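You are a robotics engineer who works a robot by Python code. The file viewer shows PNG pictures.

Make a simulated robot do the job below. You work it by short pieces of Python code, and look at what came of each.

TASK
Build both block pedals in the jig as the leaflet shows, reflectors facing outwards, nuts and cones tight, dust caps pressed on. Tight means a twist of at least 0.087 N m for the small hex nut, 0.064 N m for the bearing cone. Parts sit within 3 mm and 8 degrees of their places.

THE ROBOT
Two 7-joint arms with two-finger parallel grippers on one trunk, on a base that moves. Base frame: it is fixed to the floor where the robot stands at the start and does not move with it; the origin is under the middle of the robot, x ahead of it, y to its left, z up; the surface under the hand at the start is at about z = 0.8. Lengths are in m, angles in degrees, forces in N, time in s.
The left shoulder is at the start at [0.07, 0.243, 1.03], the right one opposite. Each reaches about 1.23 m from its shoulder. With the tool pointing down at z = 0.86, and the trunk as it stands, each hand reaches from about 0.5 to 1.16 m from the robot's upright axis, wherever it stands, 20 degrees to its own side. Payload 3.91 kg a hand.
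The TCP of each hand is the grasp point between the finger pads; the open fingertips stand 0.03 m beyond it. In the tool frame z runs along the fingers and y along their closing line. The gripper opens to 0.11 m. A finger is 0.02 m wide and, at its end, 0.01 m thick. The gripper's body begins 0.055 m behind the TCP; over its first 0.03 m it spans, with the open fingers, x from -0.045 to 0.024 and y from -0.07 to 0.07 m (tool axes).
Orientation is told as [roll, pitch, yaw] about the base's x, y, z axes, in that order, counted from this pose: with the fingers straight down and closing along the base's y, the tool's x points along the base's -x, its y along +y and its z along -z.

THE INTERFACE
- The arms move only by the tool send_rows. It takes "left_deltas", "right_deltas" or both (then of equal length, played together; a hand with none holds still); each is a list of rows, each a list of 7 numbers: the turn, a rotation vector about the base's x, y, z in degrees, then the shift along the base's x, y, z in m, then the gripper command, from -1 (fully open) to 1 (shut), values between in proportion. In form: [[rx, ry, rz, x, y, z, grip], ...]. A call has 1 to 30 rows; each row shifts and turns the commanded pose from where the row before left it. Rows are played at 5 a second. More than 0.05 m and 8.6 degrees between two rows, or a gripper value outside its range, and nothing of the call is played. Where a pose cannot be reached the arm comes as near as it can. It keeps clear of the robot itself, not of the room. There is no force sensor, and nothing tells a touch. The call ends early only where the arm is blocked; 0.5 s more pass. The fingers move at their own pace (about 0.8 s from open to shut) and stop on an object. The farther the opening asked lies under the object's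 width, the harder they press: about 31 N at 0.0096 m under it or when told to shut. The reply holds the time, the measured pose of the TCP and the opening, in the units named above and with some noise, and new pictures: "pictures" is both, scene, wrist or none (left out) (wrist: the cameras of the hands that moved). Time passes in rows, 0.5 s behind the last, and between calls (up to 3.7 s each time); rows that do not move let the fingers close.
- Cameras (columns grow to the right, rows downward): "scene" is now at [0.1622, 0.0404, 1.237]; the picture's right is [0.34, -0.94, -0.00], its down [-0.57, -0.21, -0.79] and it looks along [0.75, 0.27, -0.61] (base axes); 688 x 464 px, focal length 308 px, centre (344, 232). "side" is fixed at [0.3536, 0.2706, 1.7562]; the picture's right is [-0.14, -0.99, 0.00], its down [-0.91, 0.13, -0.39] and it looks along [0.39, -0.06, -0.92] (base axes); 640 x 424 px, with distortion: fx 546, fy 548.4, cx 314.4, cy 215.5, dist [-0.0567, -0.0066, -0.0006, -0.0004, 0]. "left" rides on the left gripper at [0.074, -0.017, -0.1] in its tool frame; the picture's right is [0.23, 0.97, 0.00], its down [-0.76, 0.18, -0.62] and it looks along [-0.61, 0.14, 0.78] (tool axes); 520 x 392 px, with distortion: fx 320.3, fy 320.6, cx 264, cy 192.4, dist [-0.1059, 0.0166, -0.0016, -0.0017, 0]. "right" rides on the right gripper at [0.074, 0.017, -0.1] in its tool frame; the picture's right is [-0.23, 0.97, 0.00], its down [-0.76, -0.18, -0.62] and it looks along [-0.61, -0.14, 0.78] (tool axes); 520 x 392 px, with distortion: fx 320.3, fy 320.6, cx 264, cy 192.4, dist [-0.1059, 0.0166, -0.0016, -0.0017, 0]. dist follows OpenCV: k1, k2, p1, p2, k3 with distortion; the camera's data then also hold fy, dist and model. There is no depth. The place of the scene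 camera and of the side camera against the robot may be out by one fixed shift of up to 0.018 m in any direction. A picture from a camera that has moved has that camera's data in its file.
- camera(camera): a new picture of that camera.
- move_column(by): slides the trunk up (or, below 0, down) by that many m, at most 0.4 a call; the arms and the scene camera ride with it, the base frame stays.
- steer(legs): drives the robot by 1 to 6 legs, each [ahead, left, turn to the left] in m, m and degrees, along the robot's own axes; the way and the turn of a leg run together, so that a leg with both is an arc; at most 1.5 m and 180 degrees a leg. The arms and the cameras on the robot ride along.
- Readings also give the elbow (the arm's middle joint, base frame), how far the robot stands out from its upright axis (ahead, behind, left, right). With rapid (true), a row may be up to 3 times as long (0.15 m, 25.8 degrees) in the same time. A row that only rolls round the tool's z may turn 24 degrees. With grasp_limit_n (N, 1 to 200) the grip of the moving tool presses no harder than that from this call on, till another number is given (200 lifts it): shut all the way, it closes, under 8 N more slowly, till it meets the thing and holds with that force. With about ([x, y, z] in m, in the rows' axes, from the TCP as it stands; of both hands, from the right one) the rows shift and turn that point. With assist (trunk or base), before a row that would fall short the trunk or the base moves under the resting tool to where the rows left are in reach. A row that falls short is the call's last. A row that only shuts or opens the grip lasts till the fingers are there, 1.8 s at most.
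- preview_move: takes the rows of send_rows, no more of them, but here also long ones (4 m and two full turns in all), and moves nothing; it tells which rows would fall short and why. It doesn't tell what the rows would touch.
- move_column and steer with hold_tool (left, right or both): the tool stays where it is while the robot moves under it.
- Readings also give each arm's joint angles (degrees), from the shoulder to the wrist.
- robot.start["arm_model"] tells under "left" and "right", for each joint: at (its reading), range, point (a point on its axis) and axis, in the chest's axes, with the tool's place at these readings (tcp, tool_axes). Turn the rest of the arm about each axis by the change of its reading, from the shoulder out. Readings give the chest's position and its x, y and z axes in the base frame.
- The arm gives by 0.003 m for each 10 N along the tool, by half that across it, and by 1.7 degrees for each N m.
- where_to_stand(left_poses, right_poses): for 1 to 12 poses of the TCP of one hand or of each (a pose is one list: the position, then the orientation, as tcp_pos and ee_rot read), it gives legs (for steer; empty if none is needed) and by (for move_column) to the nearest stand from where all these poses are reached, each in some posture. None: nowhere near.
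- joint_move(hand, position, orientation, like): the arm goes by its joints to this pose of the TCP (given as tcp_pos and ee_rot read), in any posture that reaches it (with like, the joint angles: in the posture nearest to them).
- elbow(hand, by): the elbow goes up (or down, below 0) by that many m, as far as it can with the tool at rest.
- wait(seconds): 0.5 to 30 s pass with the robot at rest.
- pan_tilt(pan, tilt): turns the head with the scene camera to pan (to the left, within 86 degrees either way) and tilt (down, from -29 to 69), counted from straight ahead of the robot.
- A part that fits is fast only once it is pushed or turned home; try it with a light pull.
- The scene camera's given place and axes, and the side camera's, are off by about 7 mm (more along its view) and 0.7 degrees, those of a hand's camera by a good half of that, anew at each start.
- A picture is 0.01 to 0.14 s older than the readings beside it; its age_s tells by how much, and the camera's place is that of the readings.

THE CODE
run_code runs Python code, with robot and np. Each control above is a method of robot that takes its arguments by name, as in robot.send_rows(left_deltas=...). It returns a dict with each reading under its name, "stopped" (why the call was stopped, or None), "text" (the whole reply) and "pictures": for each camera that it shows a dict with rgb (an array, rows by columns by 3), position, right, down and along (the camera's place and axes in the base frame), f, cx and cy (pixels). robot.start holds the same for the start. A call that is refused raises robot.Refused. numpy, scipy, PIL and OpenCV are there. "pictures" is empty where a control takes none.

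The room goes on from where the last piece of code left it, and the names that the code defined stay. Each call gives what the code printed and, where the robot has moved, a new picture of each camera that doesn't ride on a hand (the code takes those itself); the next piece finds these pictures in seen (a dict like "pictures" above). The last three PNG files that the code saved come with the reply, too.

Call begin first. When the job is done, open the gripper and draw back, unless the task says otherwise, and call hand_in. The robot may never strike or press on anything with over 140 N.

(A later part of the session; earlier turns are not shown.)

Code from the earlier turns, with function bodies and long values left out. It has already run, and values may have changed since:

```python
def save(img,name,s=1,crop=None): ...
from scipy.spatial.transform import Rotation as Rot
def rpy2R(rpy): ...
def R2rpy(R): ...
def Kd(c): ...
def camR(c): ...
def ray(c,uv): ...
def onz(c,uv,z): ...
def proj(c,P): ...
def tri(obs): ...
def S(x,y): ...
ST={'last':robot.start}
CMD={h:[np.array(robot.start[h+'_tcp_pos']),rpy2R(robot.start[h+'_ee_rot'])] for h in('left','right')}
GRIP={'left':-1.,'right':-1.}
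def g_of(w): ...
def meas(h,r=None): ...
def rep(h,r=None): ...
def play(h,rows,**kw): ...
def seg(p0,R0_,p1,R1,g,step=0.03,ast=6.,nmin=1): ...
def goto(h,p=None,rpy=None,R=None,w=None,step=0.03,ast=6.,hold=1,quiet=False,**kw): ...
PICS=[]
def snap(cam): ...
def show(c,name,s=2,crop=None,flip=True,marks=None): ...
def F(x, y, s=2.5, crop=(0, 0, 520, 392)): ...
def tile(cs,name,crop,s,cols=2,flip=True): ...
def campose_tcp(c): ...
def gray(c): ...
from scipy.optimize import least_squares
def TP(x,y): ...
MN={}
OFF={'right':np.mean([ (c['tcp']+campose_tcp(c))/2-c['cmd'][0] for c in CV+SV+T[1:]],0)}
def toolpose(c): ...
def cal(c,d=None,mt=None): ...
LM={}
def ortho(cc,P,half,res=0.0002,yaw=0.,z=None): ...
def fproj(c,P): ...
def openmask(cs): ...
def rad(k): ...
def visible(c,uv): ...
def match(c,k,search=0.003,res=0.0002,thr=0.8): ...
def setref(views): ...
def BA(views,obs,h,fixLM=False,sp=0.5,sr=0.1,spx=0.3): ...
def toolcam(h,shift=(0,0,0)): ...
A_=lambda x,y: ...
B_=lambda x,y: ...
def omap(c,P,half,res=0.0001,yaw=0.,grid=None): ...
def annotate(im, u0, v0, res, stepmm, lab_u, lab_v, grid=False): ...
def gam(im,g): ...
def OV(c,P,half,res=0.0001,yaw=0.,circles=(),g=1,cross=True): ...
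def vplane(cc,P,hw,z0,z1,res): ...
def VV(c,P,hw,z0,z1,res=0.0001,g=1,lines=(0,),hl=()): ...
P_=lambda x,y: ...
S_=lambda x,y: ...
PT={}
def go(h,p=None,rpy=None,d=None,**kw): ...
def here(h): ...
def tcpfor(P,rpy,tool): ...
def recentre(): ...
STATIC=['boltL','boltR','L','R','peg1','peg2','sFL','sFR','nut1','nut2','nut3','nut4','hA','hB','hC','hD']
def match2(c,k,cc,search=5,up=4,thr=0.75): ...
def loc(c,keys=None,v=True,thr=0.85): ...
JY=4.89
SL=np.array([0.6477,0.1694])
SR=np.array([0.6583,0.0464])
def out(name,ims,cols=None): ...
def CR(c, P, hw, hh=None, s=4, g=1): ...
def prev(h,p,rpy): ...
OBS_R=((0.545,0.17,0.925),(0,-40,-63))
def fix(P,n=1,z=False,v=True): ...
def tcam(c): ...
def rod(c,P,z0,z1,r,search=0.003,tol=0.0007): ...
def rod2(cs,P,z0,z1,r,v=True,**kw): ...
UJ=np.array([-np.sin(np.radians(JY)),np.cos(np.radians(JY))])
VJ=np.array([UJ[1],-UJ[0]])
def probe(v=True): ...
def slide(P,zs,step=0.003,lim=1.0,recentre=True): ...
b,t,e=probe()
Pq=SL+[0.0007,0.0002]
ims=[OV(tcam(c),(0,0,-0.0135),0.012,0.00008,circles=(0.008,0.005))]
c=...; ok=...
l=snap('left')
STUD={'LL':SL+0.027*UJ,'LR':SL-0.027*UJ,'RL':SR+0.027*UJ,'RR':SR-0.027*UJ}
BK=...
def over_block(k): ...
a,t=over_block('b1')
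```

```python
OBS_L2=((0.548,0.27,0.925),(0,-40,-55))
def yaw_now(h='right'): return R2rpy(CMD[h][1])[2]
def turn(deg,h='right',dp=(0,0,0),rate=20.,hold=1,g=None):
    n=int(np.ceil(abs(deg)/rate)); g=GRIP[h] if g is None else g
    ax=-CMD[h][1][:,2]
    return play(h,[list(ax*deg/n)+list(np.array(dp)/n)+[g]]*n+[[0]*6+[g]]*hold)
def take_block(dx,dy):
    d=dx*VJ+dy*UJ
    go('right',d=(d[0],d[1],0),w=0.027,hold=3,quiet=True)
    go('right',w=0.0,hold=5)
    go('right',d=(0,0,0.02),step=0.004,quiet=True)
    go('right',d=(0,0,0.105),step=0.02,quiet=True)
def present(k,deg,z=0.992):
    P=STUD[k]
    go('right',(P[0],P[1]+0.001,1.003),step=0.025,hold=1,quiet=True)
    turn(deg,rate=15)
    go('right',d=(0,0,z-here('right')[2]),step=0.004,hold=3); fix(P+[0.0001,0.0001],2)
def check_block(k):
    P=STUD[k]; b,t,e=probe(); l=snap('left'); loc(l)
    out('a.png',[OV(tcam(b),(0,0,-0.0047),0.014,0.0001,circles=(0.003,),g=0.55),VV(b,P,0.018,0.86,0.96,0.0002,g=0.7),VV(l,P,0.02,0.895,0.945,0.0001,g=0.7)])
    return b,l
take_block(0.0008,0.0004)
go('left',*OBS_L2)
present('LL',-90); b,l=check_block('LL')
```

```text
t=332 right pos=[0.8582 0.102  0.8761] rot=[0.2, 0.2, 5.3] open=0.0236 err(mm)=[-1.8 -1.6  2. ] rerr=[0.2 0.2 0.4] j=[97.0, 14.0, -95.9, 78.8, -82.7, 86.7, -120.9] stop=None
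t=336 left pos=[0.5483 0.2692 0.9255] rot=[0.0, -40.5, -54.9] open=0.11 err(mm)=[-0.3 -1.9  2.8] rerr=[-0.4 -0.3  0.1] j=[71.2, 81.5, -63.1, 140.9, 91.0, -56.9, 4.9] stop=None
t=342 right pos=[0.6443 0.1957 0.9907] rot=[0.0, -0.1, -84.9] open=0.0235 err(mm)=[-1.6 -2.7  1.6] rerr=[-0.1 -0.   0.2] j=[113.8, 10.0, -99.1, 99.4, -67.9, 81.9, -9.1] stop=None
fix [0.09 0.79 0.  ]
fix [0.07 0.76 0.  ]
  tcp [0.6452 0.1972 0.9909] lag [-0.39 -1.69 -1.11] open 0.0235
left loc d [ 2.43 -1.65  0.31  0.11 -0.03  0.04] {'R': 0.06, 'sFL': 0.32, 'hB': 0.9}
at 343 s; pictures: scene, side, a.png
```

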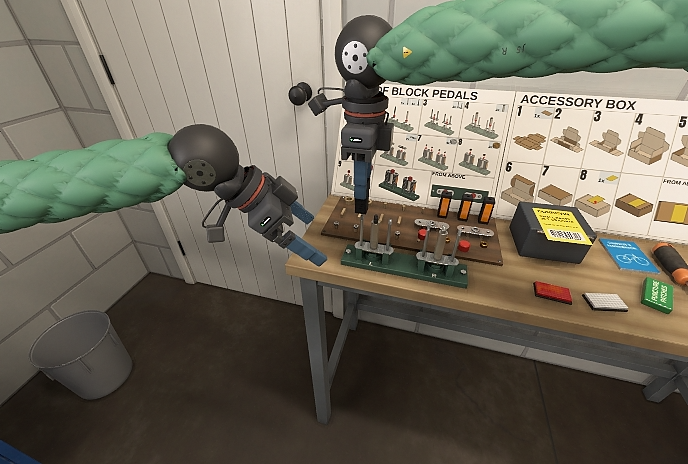

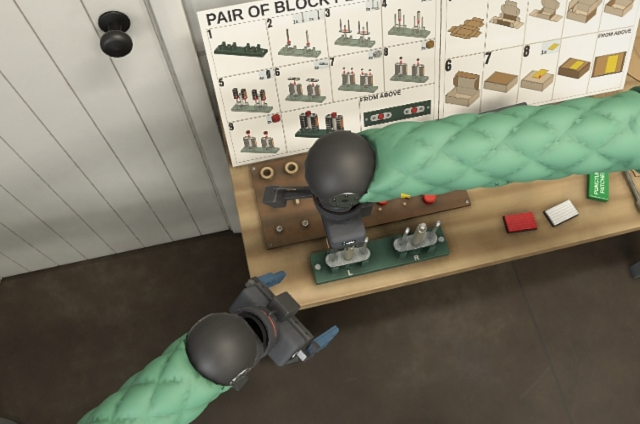

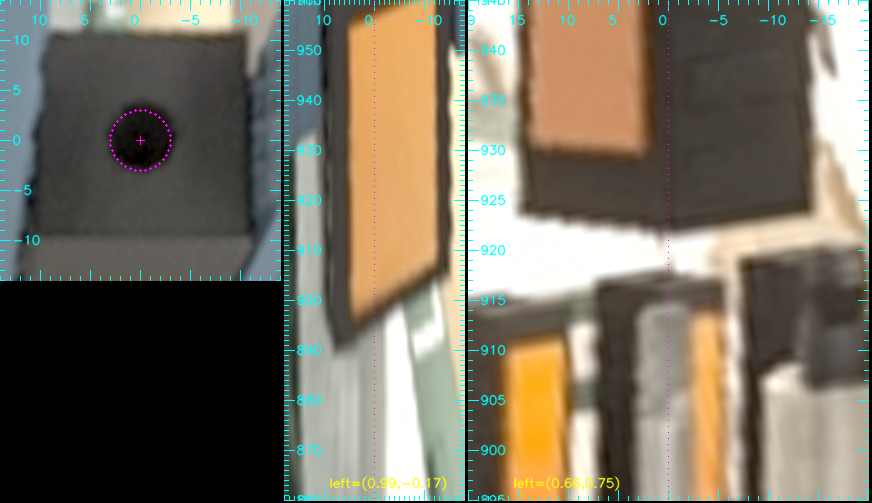

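```python
def put_block(k,Pq):
    P=STUD[k]
    ok,c=slide(Pq,[0.985,0.979,0.972],step=0.0015,lim=0.6)
    l=snap('left'); loc(l,v=False)
    ims=[OV(tcam(c),(0,0,-0.0047),0.014,0.0001,circles=(0.003,),g=0.55),VV(l,P,0.02,0.885,0.93,0.00015,g=0.7)]
    if ok:
        ok,c=slide(Pq,[0.95,0.925,0.911,0.9075],lim=0.8)
        l=snap('left'); loc(l,v=False)
        ims+=[OV(tcam(c),(0,0,-0.0047),0.014,0.0001,circles=(0.003,),g=0.55),VV(l,P,0.03,0.825,0.925,0.0002,g=0.7)]
    out('a.png',ims)
put_block('LL',np.array([0.6455,0.1971]))
```

```text
tcp [0.6458 0.1968 0.984 ] lag [ 0.28 -2.02 -0.98] open 0.0235
  tcp [0.6451 0.1971 0.9794] lag [-0.14 -1.98  0.42] open 0.0235
  tcp [0.6447 0.1967 0.9714] lag [-0.83 -2.41 -0.58] open 0.0235
  tcp [0.6457 0.1971 0.9489] lag [-0.48 -2.3  -1.1 ] open 0.0235
  tcp [0.6458 0.197  0.9235] lag [-0.41 -2.47 -1.47] open 0.0235
  tcp [0.6459 0.1975 0.9096] lag [-0.31 -1.9  -1.42] open 0.0235
  tcp [0.6455 0.197  0.9072] lag [-0.41 -2.06 -0.32] open 0.0235
at 357 s; pictures: scene, side, a.png
```

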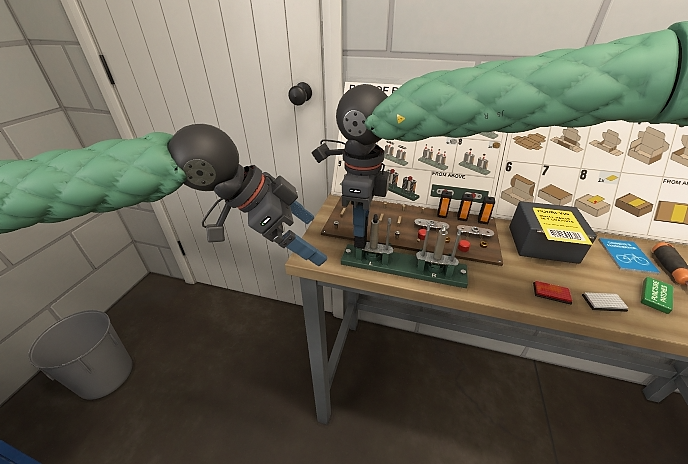

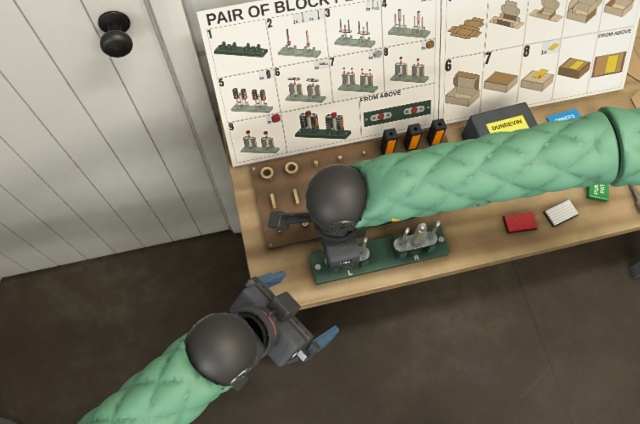

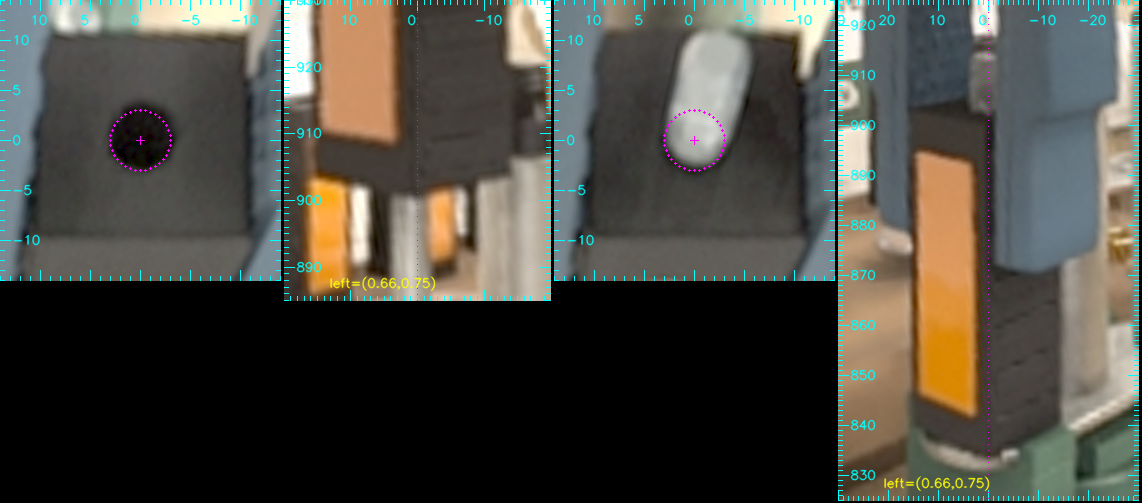

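```python
def leave_block(deg):
    go('right',d=(0,0,0.001),hold=1,quiet=True)
    go('right',w=0.036,hold=4,quiet=True)
    go('right',d=(0,0,0.06),step=0.012,quiet=True)
    c=snap('right'); loc(c,v=False)
    turn(deg,rate=20,dp=(0,0,0.0)); return c
c=leave_block(90)
a,t=over_block('b2')
out('a.png',[OV(c,(*STUD['LL'],0.904),0.02,0.00012,JY,g=0.6),OV(tcam(a),(0,0,0.8722-t[2]),0.02,0.0001,circles=(0.003,),g=0.55)])
```

```text
tcp [0.8616 0.054  0.877 ] lag [-1.07 -0.23 -0.01] open 0.0364
at 366 s; pictures: scene, side, a.png
```

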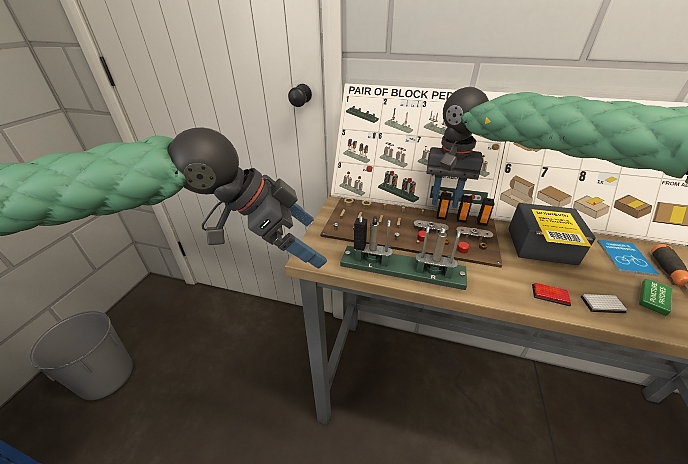

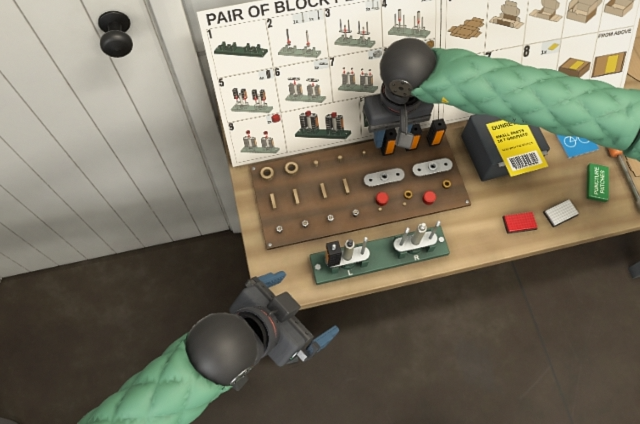

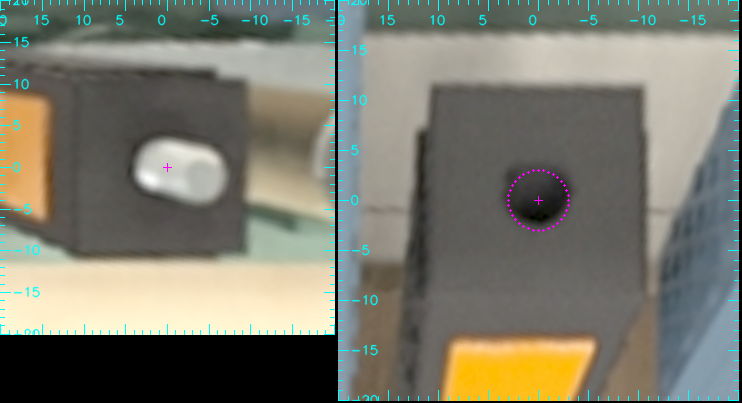

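```python
take_block(0.0009,0.0001)
present('LR',-270); b,l=check_block('LR')
```

```text
t=369 right pos=[0.8619 0.0537 0.875 ] rot=[0.1, -0.1, 5.2] open=0.0236 err(mm)=[-2.2 -1.7  0.9] rerr=[ 0.1 -0.1  0.3] j=[97.8, 18.2, -97.4, 81.6, -82.3, 85.6, -122.5] stop=None
t=381 right pos=[0.649  0.1428 0.9892] rot=[0.0, -0.2, 95.2] open=0.0236 err(mm)=[-1.5 -1.7  0.1] rerr=[0.2 0.  0.3] j=[137.8, 5.2, -127.2, 103.8, -42.6, 58.3, 152.6] stop=None
fix [1.04 1.16 0.  ]
fix [-0.32 -0.02  0.  ]
  tcp [0.6503 0.1425 0.9908] lag [-0.45 -2.13 -1.2 ] open 0.0236
left loc d [ 2.1  -1.23  0.31  0.07 -0.11 -0.02] {'R': 0.25, 'sFL': 0.22}
at 383 s; pictures: scene, side, a.png
```

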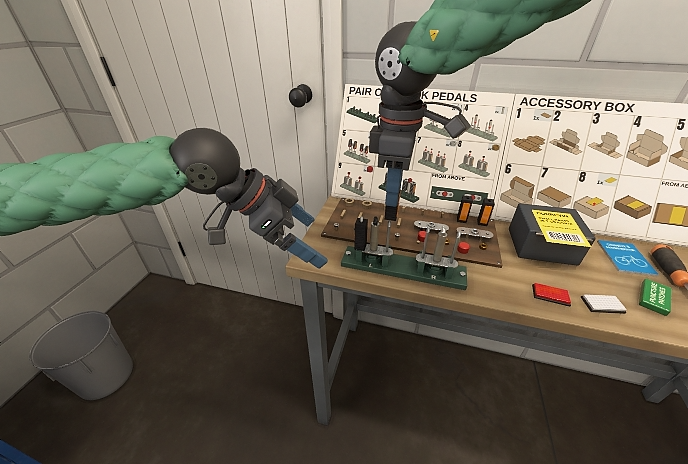

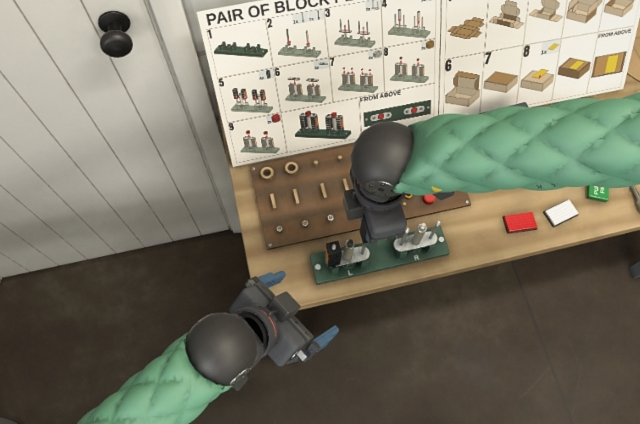

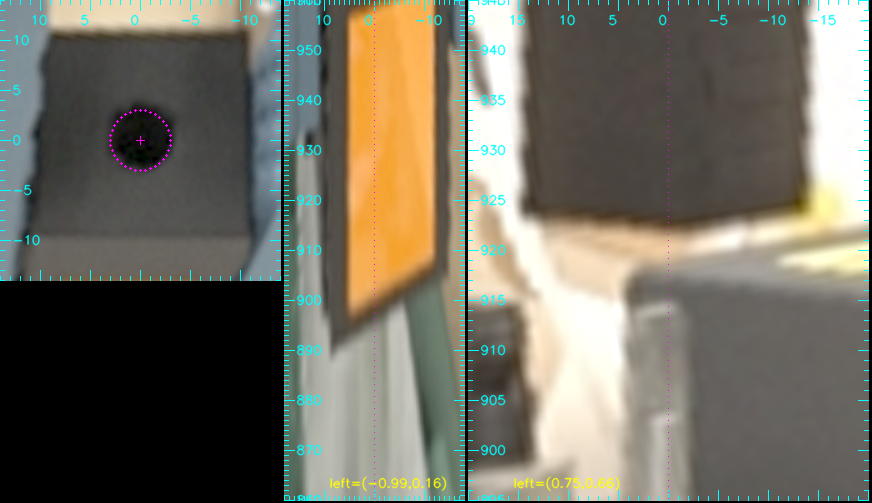

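```python
go('right',d=(0.0003,0.0002,0),hold=1,quiet=True)
put_block('LR',np.array([0.6505,0.1427]))
```

```text
tcp [0.6498 0.1434 0.9837] lag [-1.19 -1.48 -1.35] open 0.0235
  tcp [0.6505 0.1425 0.9773] lag [-1.01 -1.77 -1.73] open 0.0235
  tcp [0.6505 0.1427 0.9703] lag [-1.04 -1.66 -1.69] open 0.0235
  tcp [0.6505 0.1428 0.9478] lag [-1.05 -1.51 -2.2 ] open 0.0235
  tcp [0.65   0.1429 0.9226] lag [-1.55 -1.37 -2.43] open 0.0235
  tcp [0.6509 0.1423 0.9087] lag [-1.06 -1.83 -2.34] open 0.0235
  tcp [0.6503 0.143  0.9067] lag [-1.37 -1.48 -0.84] open 0.0235
at 397 s; pictures: scene, side, a.png
```

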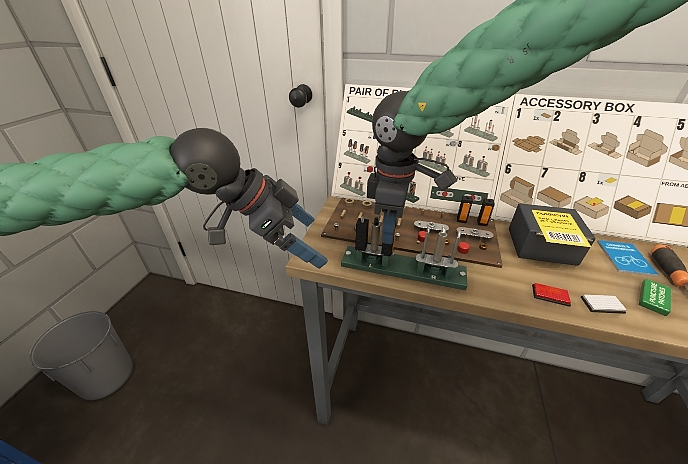

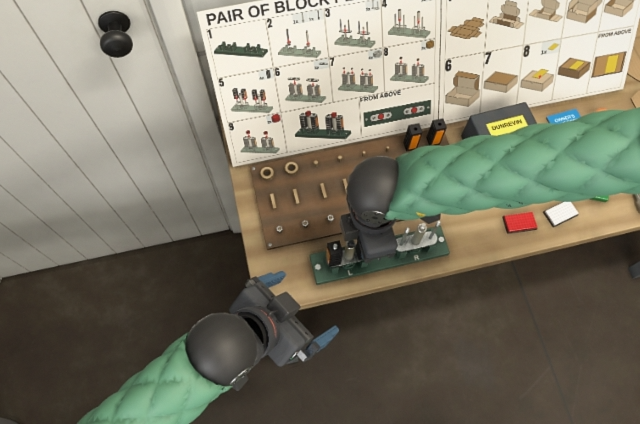

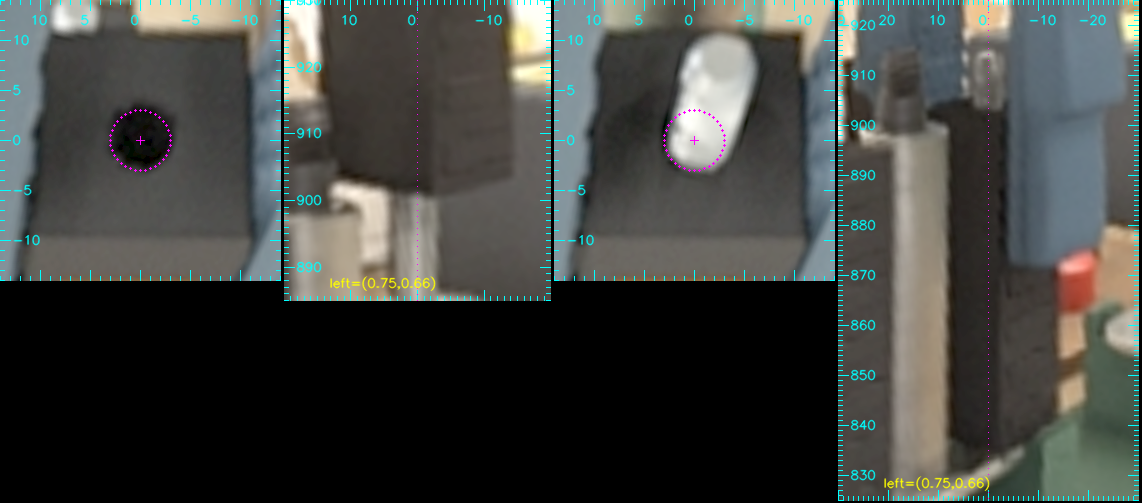

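```python
c=leave_block(270); rep('right')
go('right',(0.80,0.03,0.97),quiet=True)
go('left',*OBS_R)
a,t=over_block('b3'); rep('right')
out('a.png',[OV(c,(*STUD['LR'],0.904),0.02,0.00012,JY,g=0.6),OV(tcam(a),(0,0,0.8722-t[2]),0.02,0.0001,circles=(0.003,),g=0.55)])
```

```text
t=404 right pos=[0.6502 0.1436 0.9644] rot=[0.1, -0.1, 5.5] open=0.0363 err(mm)=[-2.  -1.9 -1.2] rerr=[ 0.1 -0.1  0.6] j=[105.9, 16.2, -93.8, 104.2, -75.5, 86.7, -98.3] stop=None
t=407 left pos=[0.5462 0.1696 0.9254] rot=[0.3, -40.4, -63.2] open=0.11 err(mm)=[ 0.6 -1.5  2.7] rerr=[-0.3 -0.4 -0. ] j=[72.5, 68.2, -64.4, 141.6, 85.9, -60.9, 10.3] stop=None
  tcp [0.8651 0.0076 0.8765] lag [-1.67  1.09 -0.49] open 0.0363
t=410 right pos=[0.8656 0.0077 0.8727] rot=[0.0, 0.0, 5.2] open=0.0363 err(mm)=[-1.7  0.1 -1.4] rerr=[-0.   0.   0.3] j=[98.4, 22.2, -98.5, 83.9, -82.1, 85.1, -124.5] stop=None
at 410 s; pictures: scene, side, a.png
```

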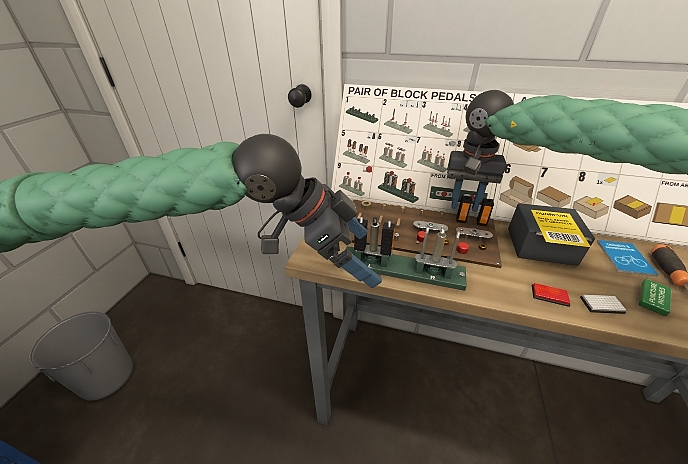

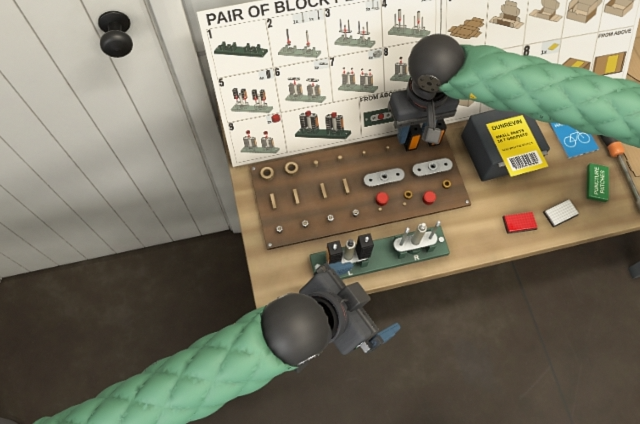

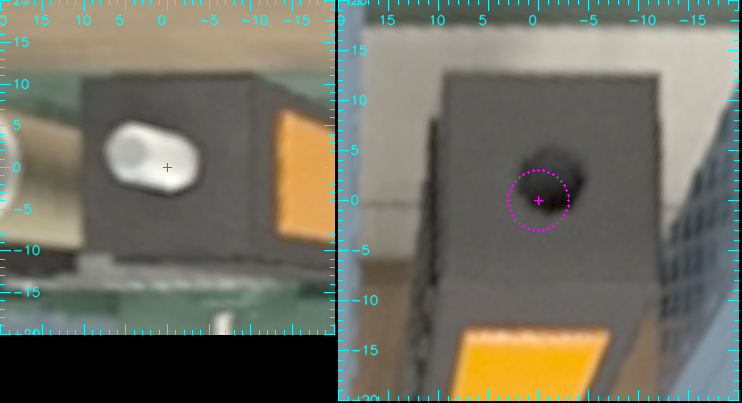

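```python
OFF0={h:OFF[h].copy() for h in OFF}
for c in PICS:
    if c['name'] in OFF0: c['off']=OFF0[c['name']].copy()
ADAPT={'a':0.3}
_play0=play
def play(h,rows,**kw):
    r=_play0(h,rows,**kw)
    OFF[h]=OFF[h]+ADAPT['a']*(meas(h,r)[0]-CMD[h][0]-OFF[h])
    return r
_snap0=snap
def snap(cam):
    c=_snap0(cam)
    if cam in OFF: c['off']=OFF[cam].copy()
    return c
def toolpose(c):
    h=c['name']
    Rt=Rot.from_matrix(np.array([c['R'],camR(c)@MN[h][1].T])).mean().as_matrix()
    return c['cmd'][0]+c['off'],Rt
def loc(c,keys=None,v=True,thr=0.85):
    cc=cal(c,np.zeros(6)); ob=[(k,m) for k in (keys or STATIC) for m in [match2(c,k,cc,search=6,thr=thr)] if m is not None]
    if not ob:
        if v: print(c['name'],'no landmarks')
        return None
    P=np.array([LM[k] for k,_ in ob]); U=np.array([m[0] for _,m in ob])
    f=lambda d:np.concatenate([((fproj(cal(c,d),P)-U)/0.2).ravel(),d[:3]/0.8,d[3:]/0.08])
    s=least_squares(f,np.zeros(6),loss='soft_l1',f_scale=2.); c['d']=s.x; c['nlm']=len(ob)
    if v: print(c['name'],'loc d',s.x.round(2),{k:round(float(np.linalg.norm(e)),2) for (k,_),e in zip(ob,(f(s.x)[:-6]*0.2).reshape(-1,2))})
    return s.x
_slide0=slide
def slide(*a,**k):
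    s=ADAPT['a']; ADAPT['a']=0
    try: return _slide0(*a,**k)
    finally: ADAPT['a']=s
E=[]
for dz in (0.001,0.001,0.001,-0.001):
    go('right',d=(0,0,dz),hold=1,quiet=True); c=snap('right'); E+=[c['tcp']-CMD['right'][0],campose_tcp(c)-CMD['right'][0]]
print(np.round(np.array(E)*1000,1).T); OFF['right']=np.mean(E,0); print(OFF['right'],here('right'))
print(ST['last']['chest position'],ST['last']['trunk travel left (down, up)'])
a,t,e=probe()
out('a.png',[OV(tcam(a),(0,0,0.8722-t[2]),0.02,0.0001,circles=(0.003,),g=0.55)])
```

```text
[[-1.6 -0.4 -0.7 -1.2 -2.   0.4 -2.   0.4]
 [-1.7 -1.  -3.2 -2.  -1.9 -2.  -2.  -2.1]
 [-1.4  0.8 -0.5  0.3 -0.7  0.7  0.3  1.6]]
[-0.0009 -0.002   0.0001] [0.8664 0.0056 0.8762]
[0.0099, 0.0024, 1.0352] [-0.48, 0.46]
  tcp [0.8657 0.0061 0.8759] lag [-0.76  0.5  -0.3 ] open 0.0363
at 413 s; pictures: scene, side, a.png
```

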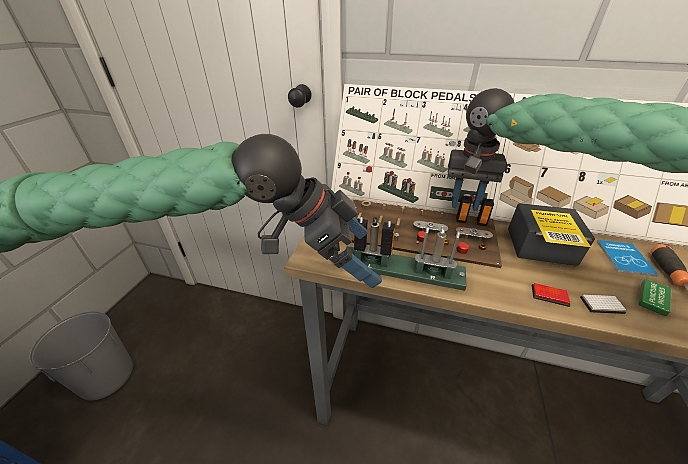

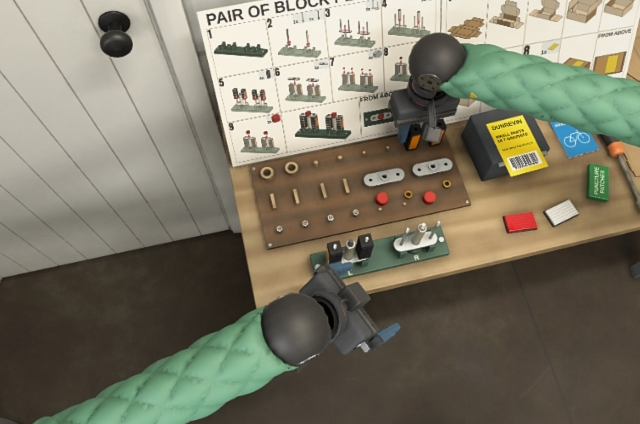

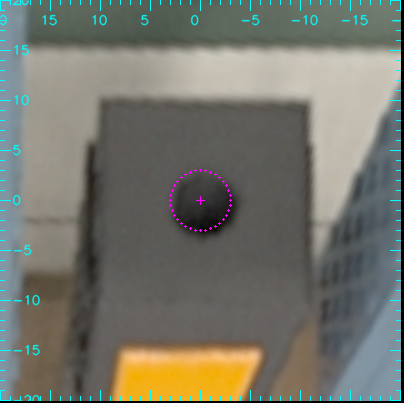

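```python
take_block(-0.0001,-0.0005)
present('RL',-90); b,l=check_block('RL')
```

```text
t=416 right pos=[0.8648 0.0054 0.8763] rot=[0.0, 0.0, 5.4] open=0.0234 err(mm)=[-2.5 -1.6  0.2] rerr=[-0.   0.   0.5] j=[98.5, 22.3, -98.4, 84.0, -82.1, 85.2, -124.5] stop=None
t=425 right pos=[0.6566 0.0748 0.9931] rot=[0.3, -0.3, -84.5] open=0.0233 err(mm)=[-1.2 -1.3  1.4] rerr=[-0.3 -0.3  0.6] j=[115.6, 22.2, -101.6, 107.7, -68.6, 81.8, -13.9] stop=None
fix [-1.13 -1.24  0.  ]
fix [ 0.23 -0.65  0.  ]
  tcp [0.6561 0.0728 0.9919] lag [ 0.75 -0.2  -0.43] open 0.0233
left loc d [ 2.15 -1.01  0.31  0.02 -0.03 -0.01] {'boltL': 0.08, 'R': 0.1}
at 426 s; pictures: scene, side, a.png
```

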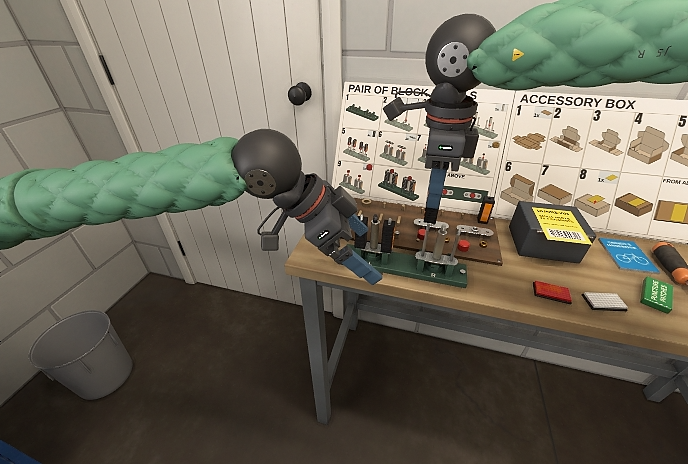

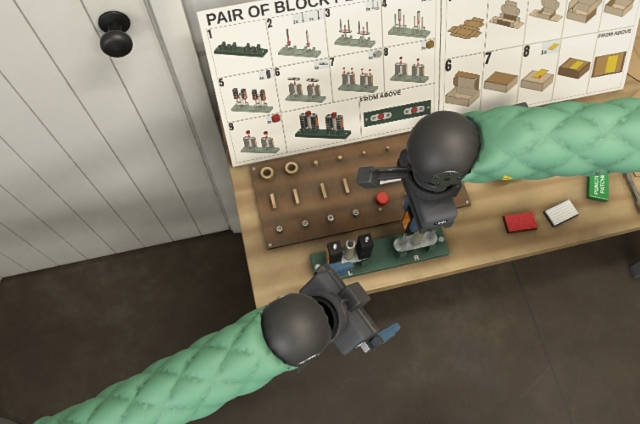

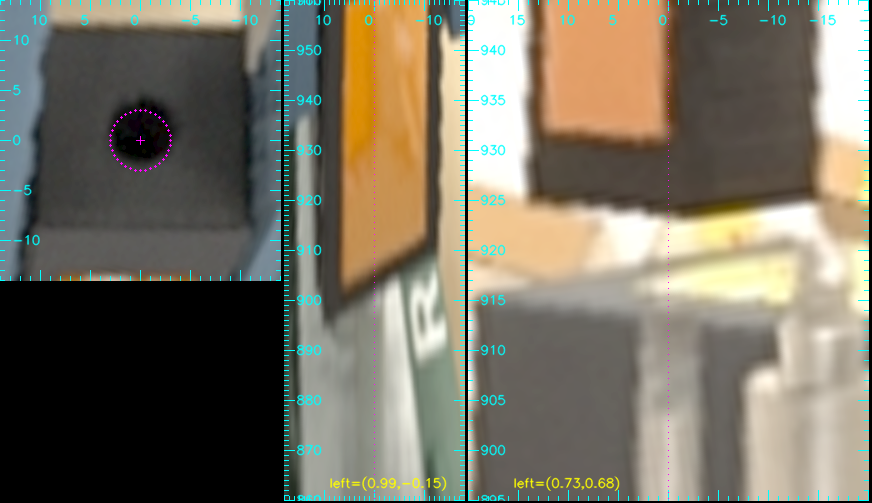

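```python
def sq(im,res,h=0.0105):
    n=im.shape[0]//2; k=int(round(h/res))
    for s in(-k,k): im[n+s,n-k:n+k:4]=(255,0,255); im[n-k:n+k:4,n+s]=(255,0,255)
    return im
P=STUD['RL']
go('right',d=(0,0.0010,-0.004),hold=3,quiet=True)
b,t,e=probe(); l=snap('left'); loc(l,v=False)
out('a.png',[sq(OV(b,(*P,t[2]-0.0675),0.02,0.0001,JY-90,g=0.7),0.0001),sq(OV(tcam(b),(0,0,-0.0675),0.02,0.0001,g=0.7),0.0001),OV(b,(*P,0.84),0.02,0.0001,JY-90,circles=(0.0025,)),VV(l,P,0.02,0.90,0.94,0.0001,g=0.7)])
```

```text
tcp [0.6558 0.0734 0.9879] lag [ 0.6  -0.09 -0.65] open 0.0233
at 427 s; pictures: scene, side, a.png
```

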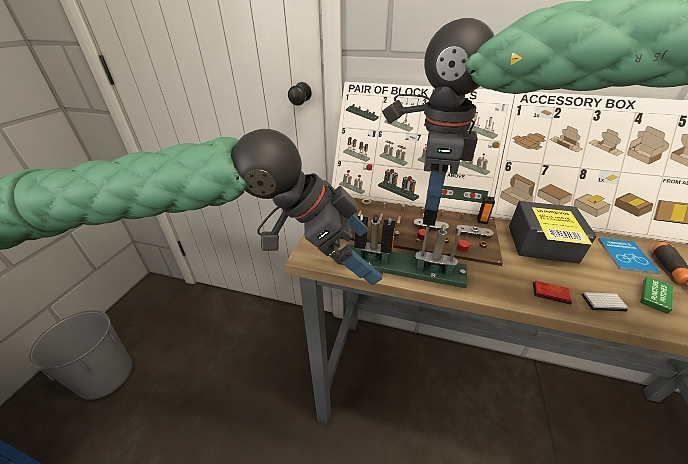

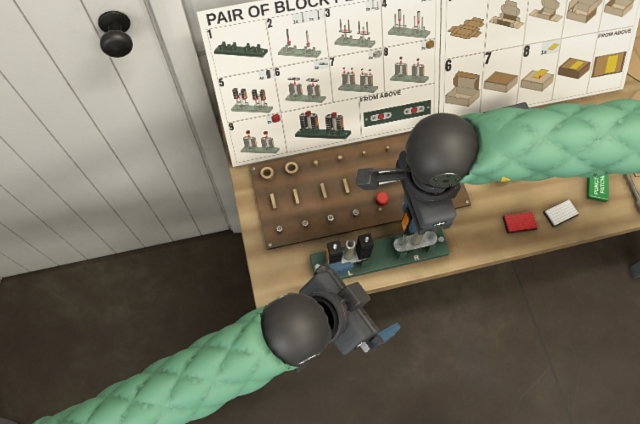

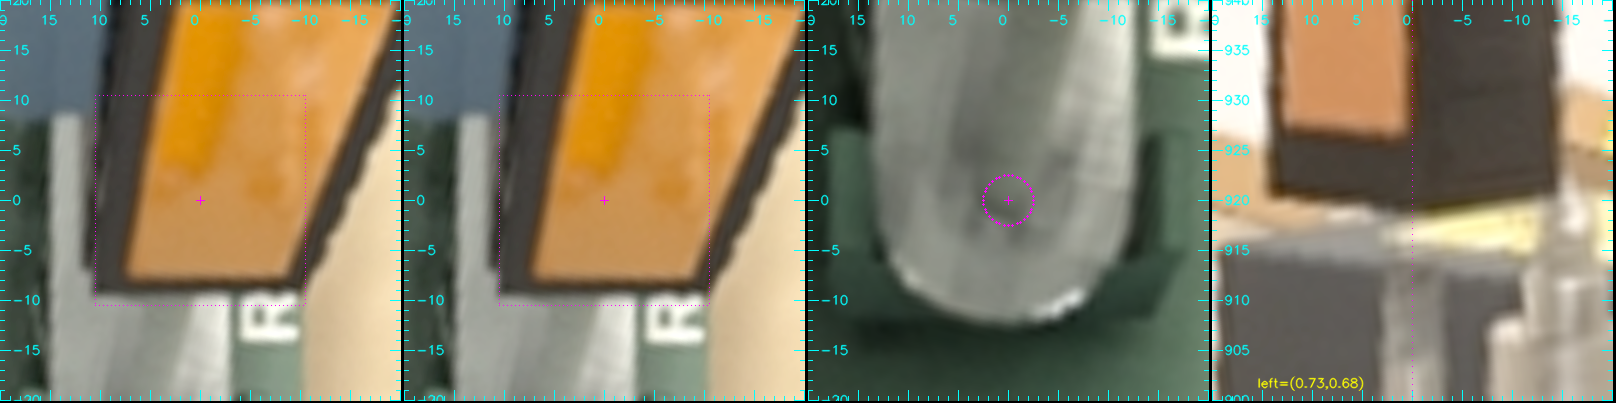

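```python
put_block('RL',np.array([0.6560,0.0737]))
```

```text
tcp [0.6554 0.0737 0.9851] lag [0.21 0.2  0.11] open 0.0233
  tcp [0.6563 0.0735 0.9778] lag [ 0.58 -0.04 -1.21] open 0.0233
  tcp [0.6556 0.0739 0.9717] lag [-0.03  0.41 -0.31] open 0.0233
  tcp [0.6562 0.0732 0.9494] lag [ 0.26 -0.1  -0.65] open 0.0233
  tcp [0.6562 0.074  0.9245] lag [ 0.46  0.3  -0.54] open 0.0233
  tcp [0.6563 0.0738 0.9106] lag [ 0.75  0.34 -0.45] open 0.0233
  tcp [0.656  0.0738 0.9078] lag [0.64 0.44 0.31] open 0.0233
at 440 s; pictures: scene, side, a.png
```

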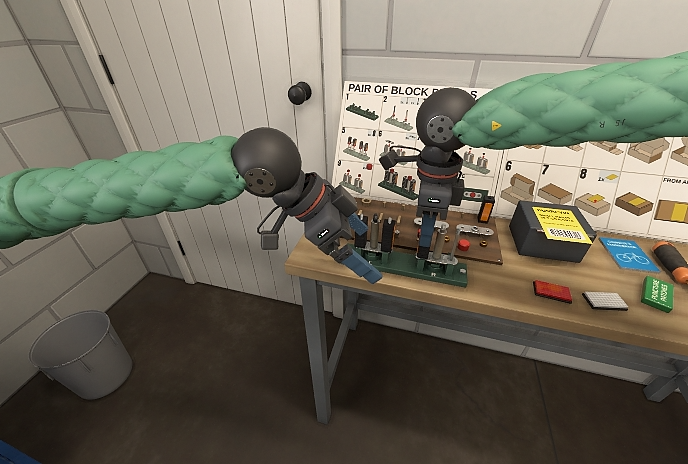

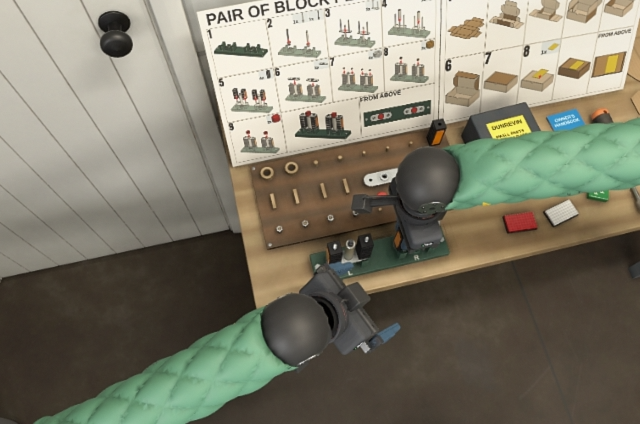

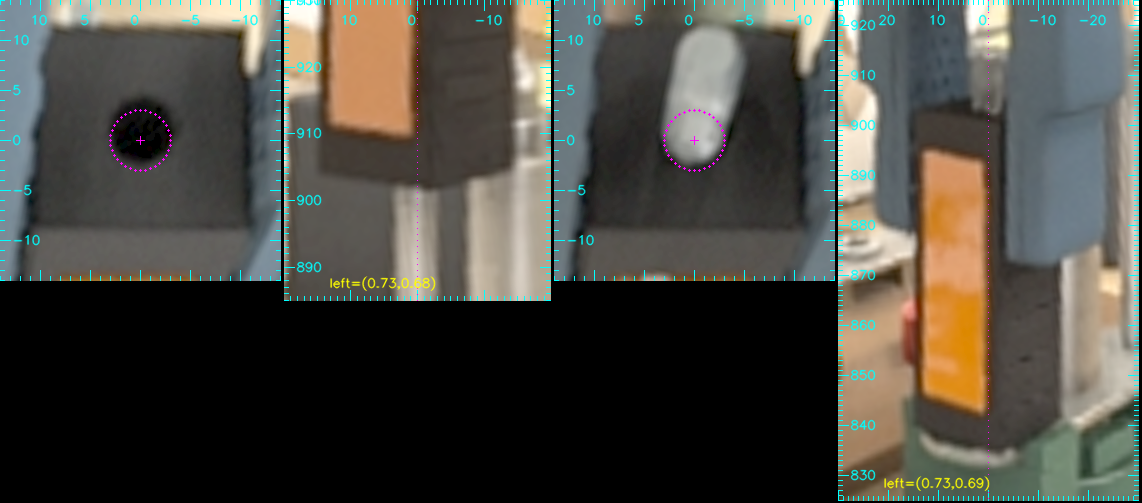

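```python
go('right',d=(0,0,-0.001),hold=2,quiet=True)
c=leave_block(90)
a,t=over_block('b4'); rep('right')
out('a.png',[OV(c,(*STUD['RL'],0.904),0.02,0.00012,JY,g=0.6),OV(tcam(a),(0,0,0.8722-t[2]),0.02,0.0001,circles=(0.003,),g=0.55)])
```

```text
tcp [ 0.8711 -0.0411  0.8769] lag [0. 0. 0.] open 0.0364
t=451 right pos=[ 0.8714 -0.0411  0.8767] rot=[0.2, -0.2, 5.1] open=0.0364 err(mm)=[-2.8 -1.1  0.1] rerr=[ 0.2 -0.2  0.2] j=[99.1, 26.1, -98.5, 85.1, -81.9, 85.6, -127.0] stop=None
at 451 s; pictures: scene, side, a.png
```

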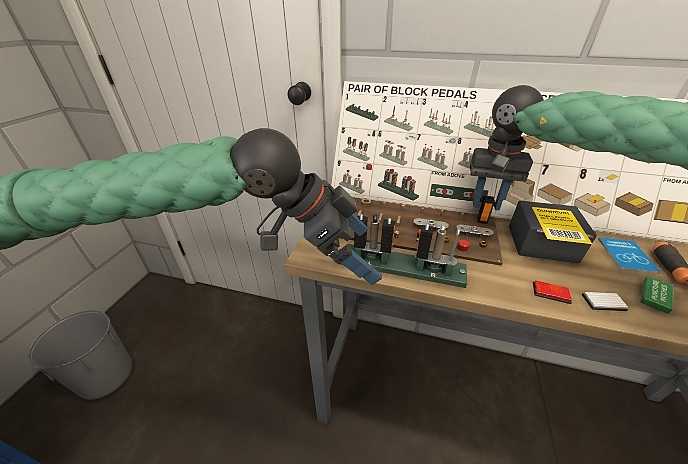

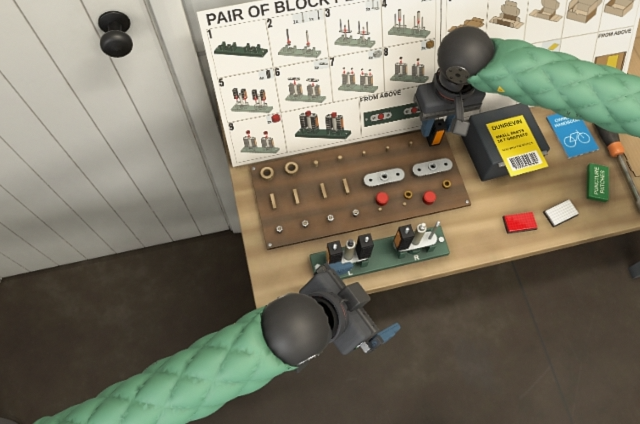

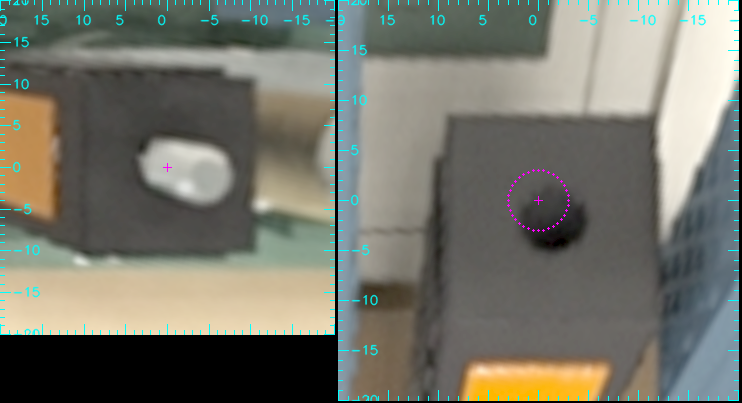

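```python
take_block(-0.0016,-0.0014)
present('RR',-270)
P=STUD['RR']; go('right',d=(0,0,-0.003),hold=3,quiet=True)
b,t,e=probe(); l=snap('left'); loc(l)
out('a.png',[OV(tcam(b),(0,0,-0.0047),0.014,0.0001,circles=(0.003,),g=0.55),sq(OV(b,(*P,t[2]-0.068),0.02,0.0001,JY+90,g=0.7),0.0001),OV(b,(*P,0.84),0.02,0.0001,JY+90,circles=(0.0025,)),VV(l,P,0.02,0.90,0.94,0.0001,g=0.7)])
```

```text
t=454 right pos=[ 0.871  -0.0427  0.877 ] rot=[0.0, 0.1, 5.1] open=0.0232 err(mm)=[-1.8 -1.2  0.4] rerr=[-0.   0.1  0.2] j=[99.2, 26.2, -99.1, 85.2, -81.6, 85.3, -127.1] stop=None
t=465 right pos=[0.6599 0.0187 0.9927] rot=[0.3, 0.1, 95.3] open=0.0232 err(mm)=[-3.2 -2.8  0.6] rerr=[-0.1  0.3  0.4] j=[138.7, 17.3, -130.0, 110.3, -48.1, 60.8, 149.2] stop=None
fix [-0.61 -0.11  0.  ]
fix [-0.64 -0.03  0.  ]
  tcp [0.6605 0.0199 0.9889] lag [ 1.43 -0.07 -0.1 ] open 0.0232
left loc d [ 2.09 -1.03  0.33  0.02 -0.03 -0.01] {'boltL': 0.08, 'R': 0.1}
at 467 s; pictures: scene, side, a.png
```

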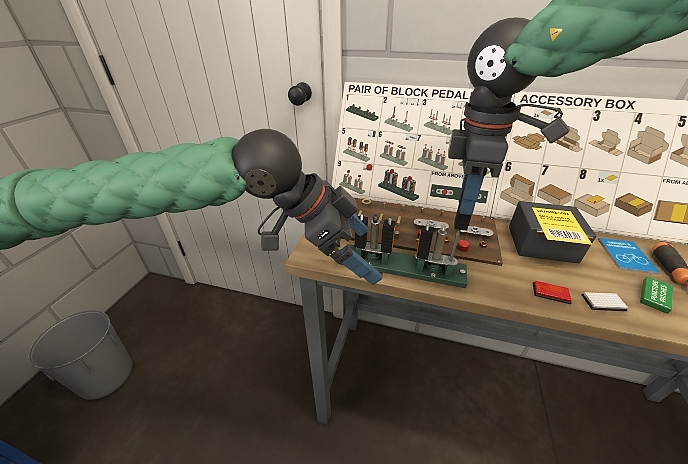

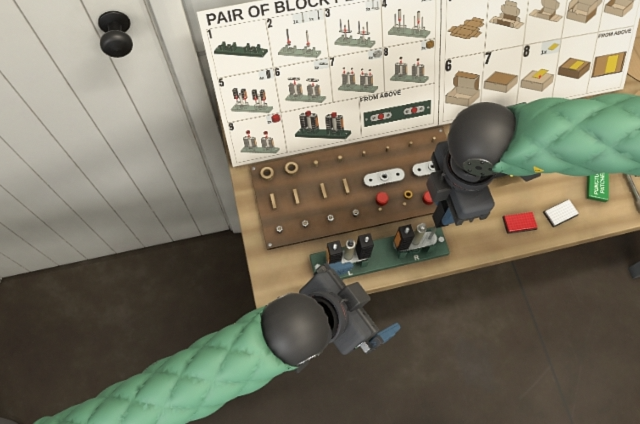

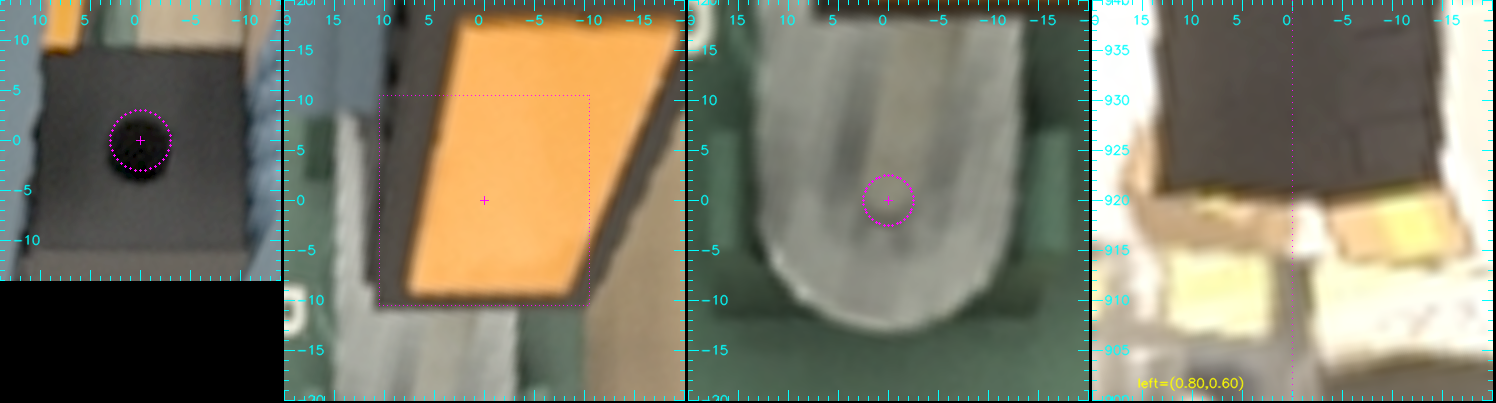

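```python
go('right',d=(0.0006,0.0008,0),hold=2,quiet=True)
put_block('RR',np.array([0.6611,0.0206]))
```

```text
tcp [0.6607 0.021  0.9847] lag [ 0.83  0.11 -0.25] open 0.0232
  tcp [0.6609 0.0212 0.9786] lag [ 0.72  0.63 -0.37] open 0.0232
  tcp [0.6614 0.02   0.972 ] lag [ 1.05 -0.09  0.02] open 0.0232
  tcp [0.6608 0.0208 0.9507] lag [0.73 0.22 0.69] open 0.0236
  tcp [0.6611 0.0213 0.9255] lag [1.03 0.7  0.53] open 0.0236
  tcp [0.6602 0.0203 0.911 ] lag [ 0.16  0.3  -0.01] open 0.0236
  tcp [0.6614 0.0206 0.908 ] lag [0.62 0.39 0.48] open 0.0236
at 482 s; pictures: scene, side, a.png
```

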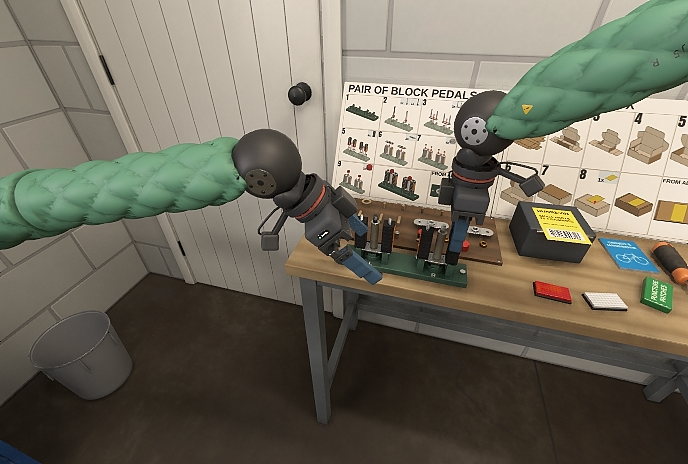

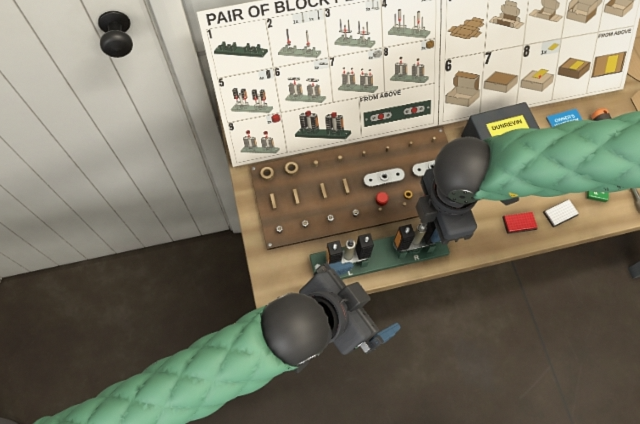

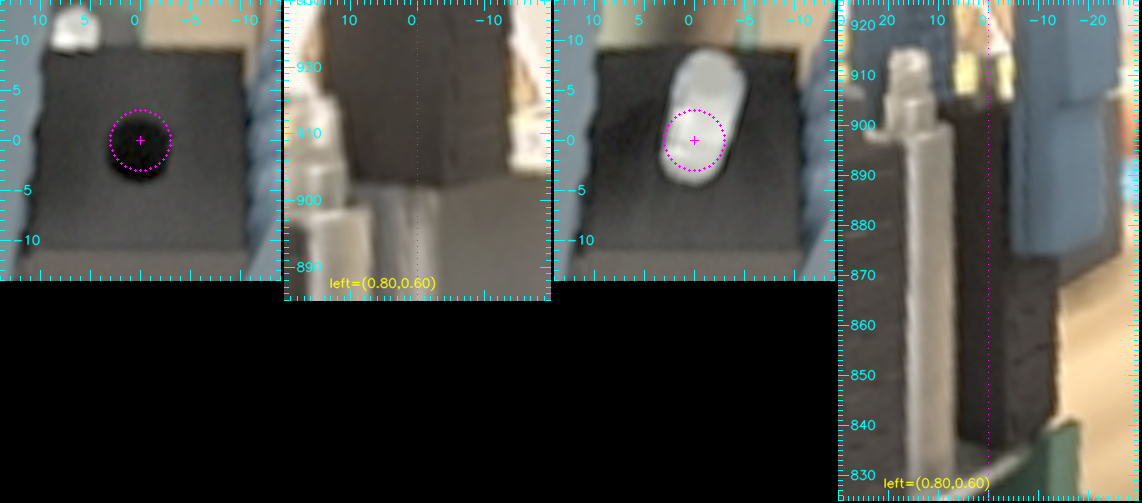

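```python
go('right',d=(0,0,-0.001),hold=2,quiet=True)
c=leave_block(180)
OP1=(LM['hA']+LM['hB'])[:2]/2; OP2=(LM['hC']+LM['hD'])[:2]/2; print(OP1,OP2)
def over_plate(P):
    go('right',(P[0],P[1],0.965),(0,0,JY-90),w=0.040,ast=8,quiet=True)
    go('right',(P[0],P[1],0.865),step=0.015,hold=2,quiet=True); fix(P)
    go('right',d=(0,0,0.8437-here('right')[2]),step=0.006,hold=3,quiet=True); fix(P,2)
    return probe()
a,t,e=over_plate(OP2); rep('right')
out('a.png',[OV(c,(*STUD['RR'],0.904),0.02,0.00012,JY,g=0.6),OV(tcam(a),(0,0,0.8207-t[2]),0.045,0.00016,circles=(0.027,0.0132))])
```

```text
[0.7999 0.0723] [ 0.8081 -0.024 ]
fix [-1.04 -0.16  0.  ]
fix [0.64 1.38 0.  ]
fix [ 0.06 -0.03  0.  ]
  tcp [ 0.808  -0.0239  0.8448] lag [ 0.12 -0.7   0.53] open 0.0404
t=495 right pos=[ 0.8079 -0.0234  0.8446] rot=[0.1, -0.3, -84.7] open=0.0404 err(mm)=[-2.  -1.2  0.5] rerr=[-0.3 -0.1  0.4] j=[106.0, 25.9, -110.6, 94.7, -77.0, 75.8, -30.7] stop=None
at 495 s; pictures: scene, side, a.png
```

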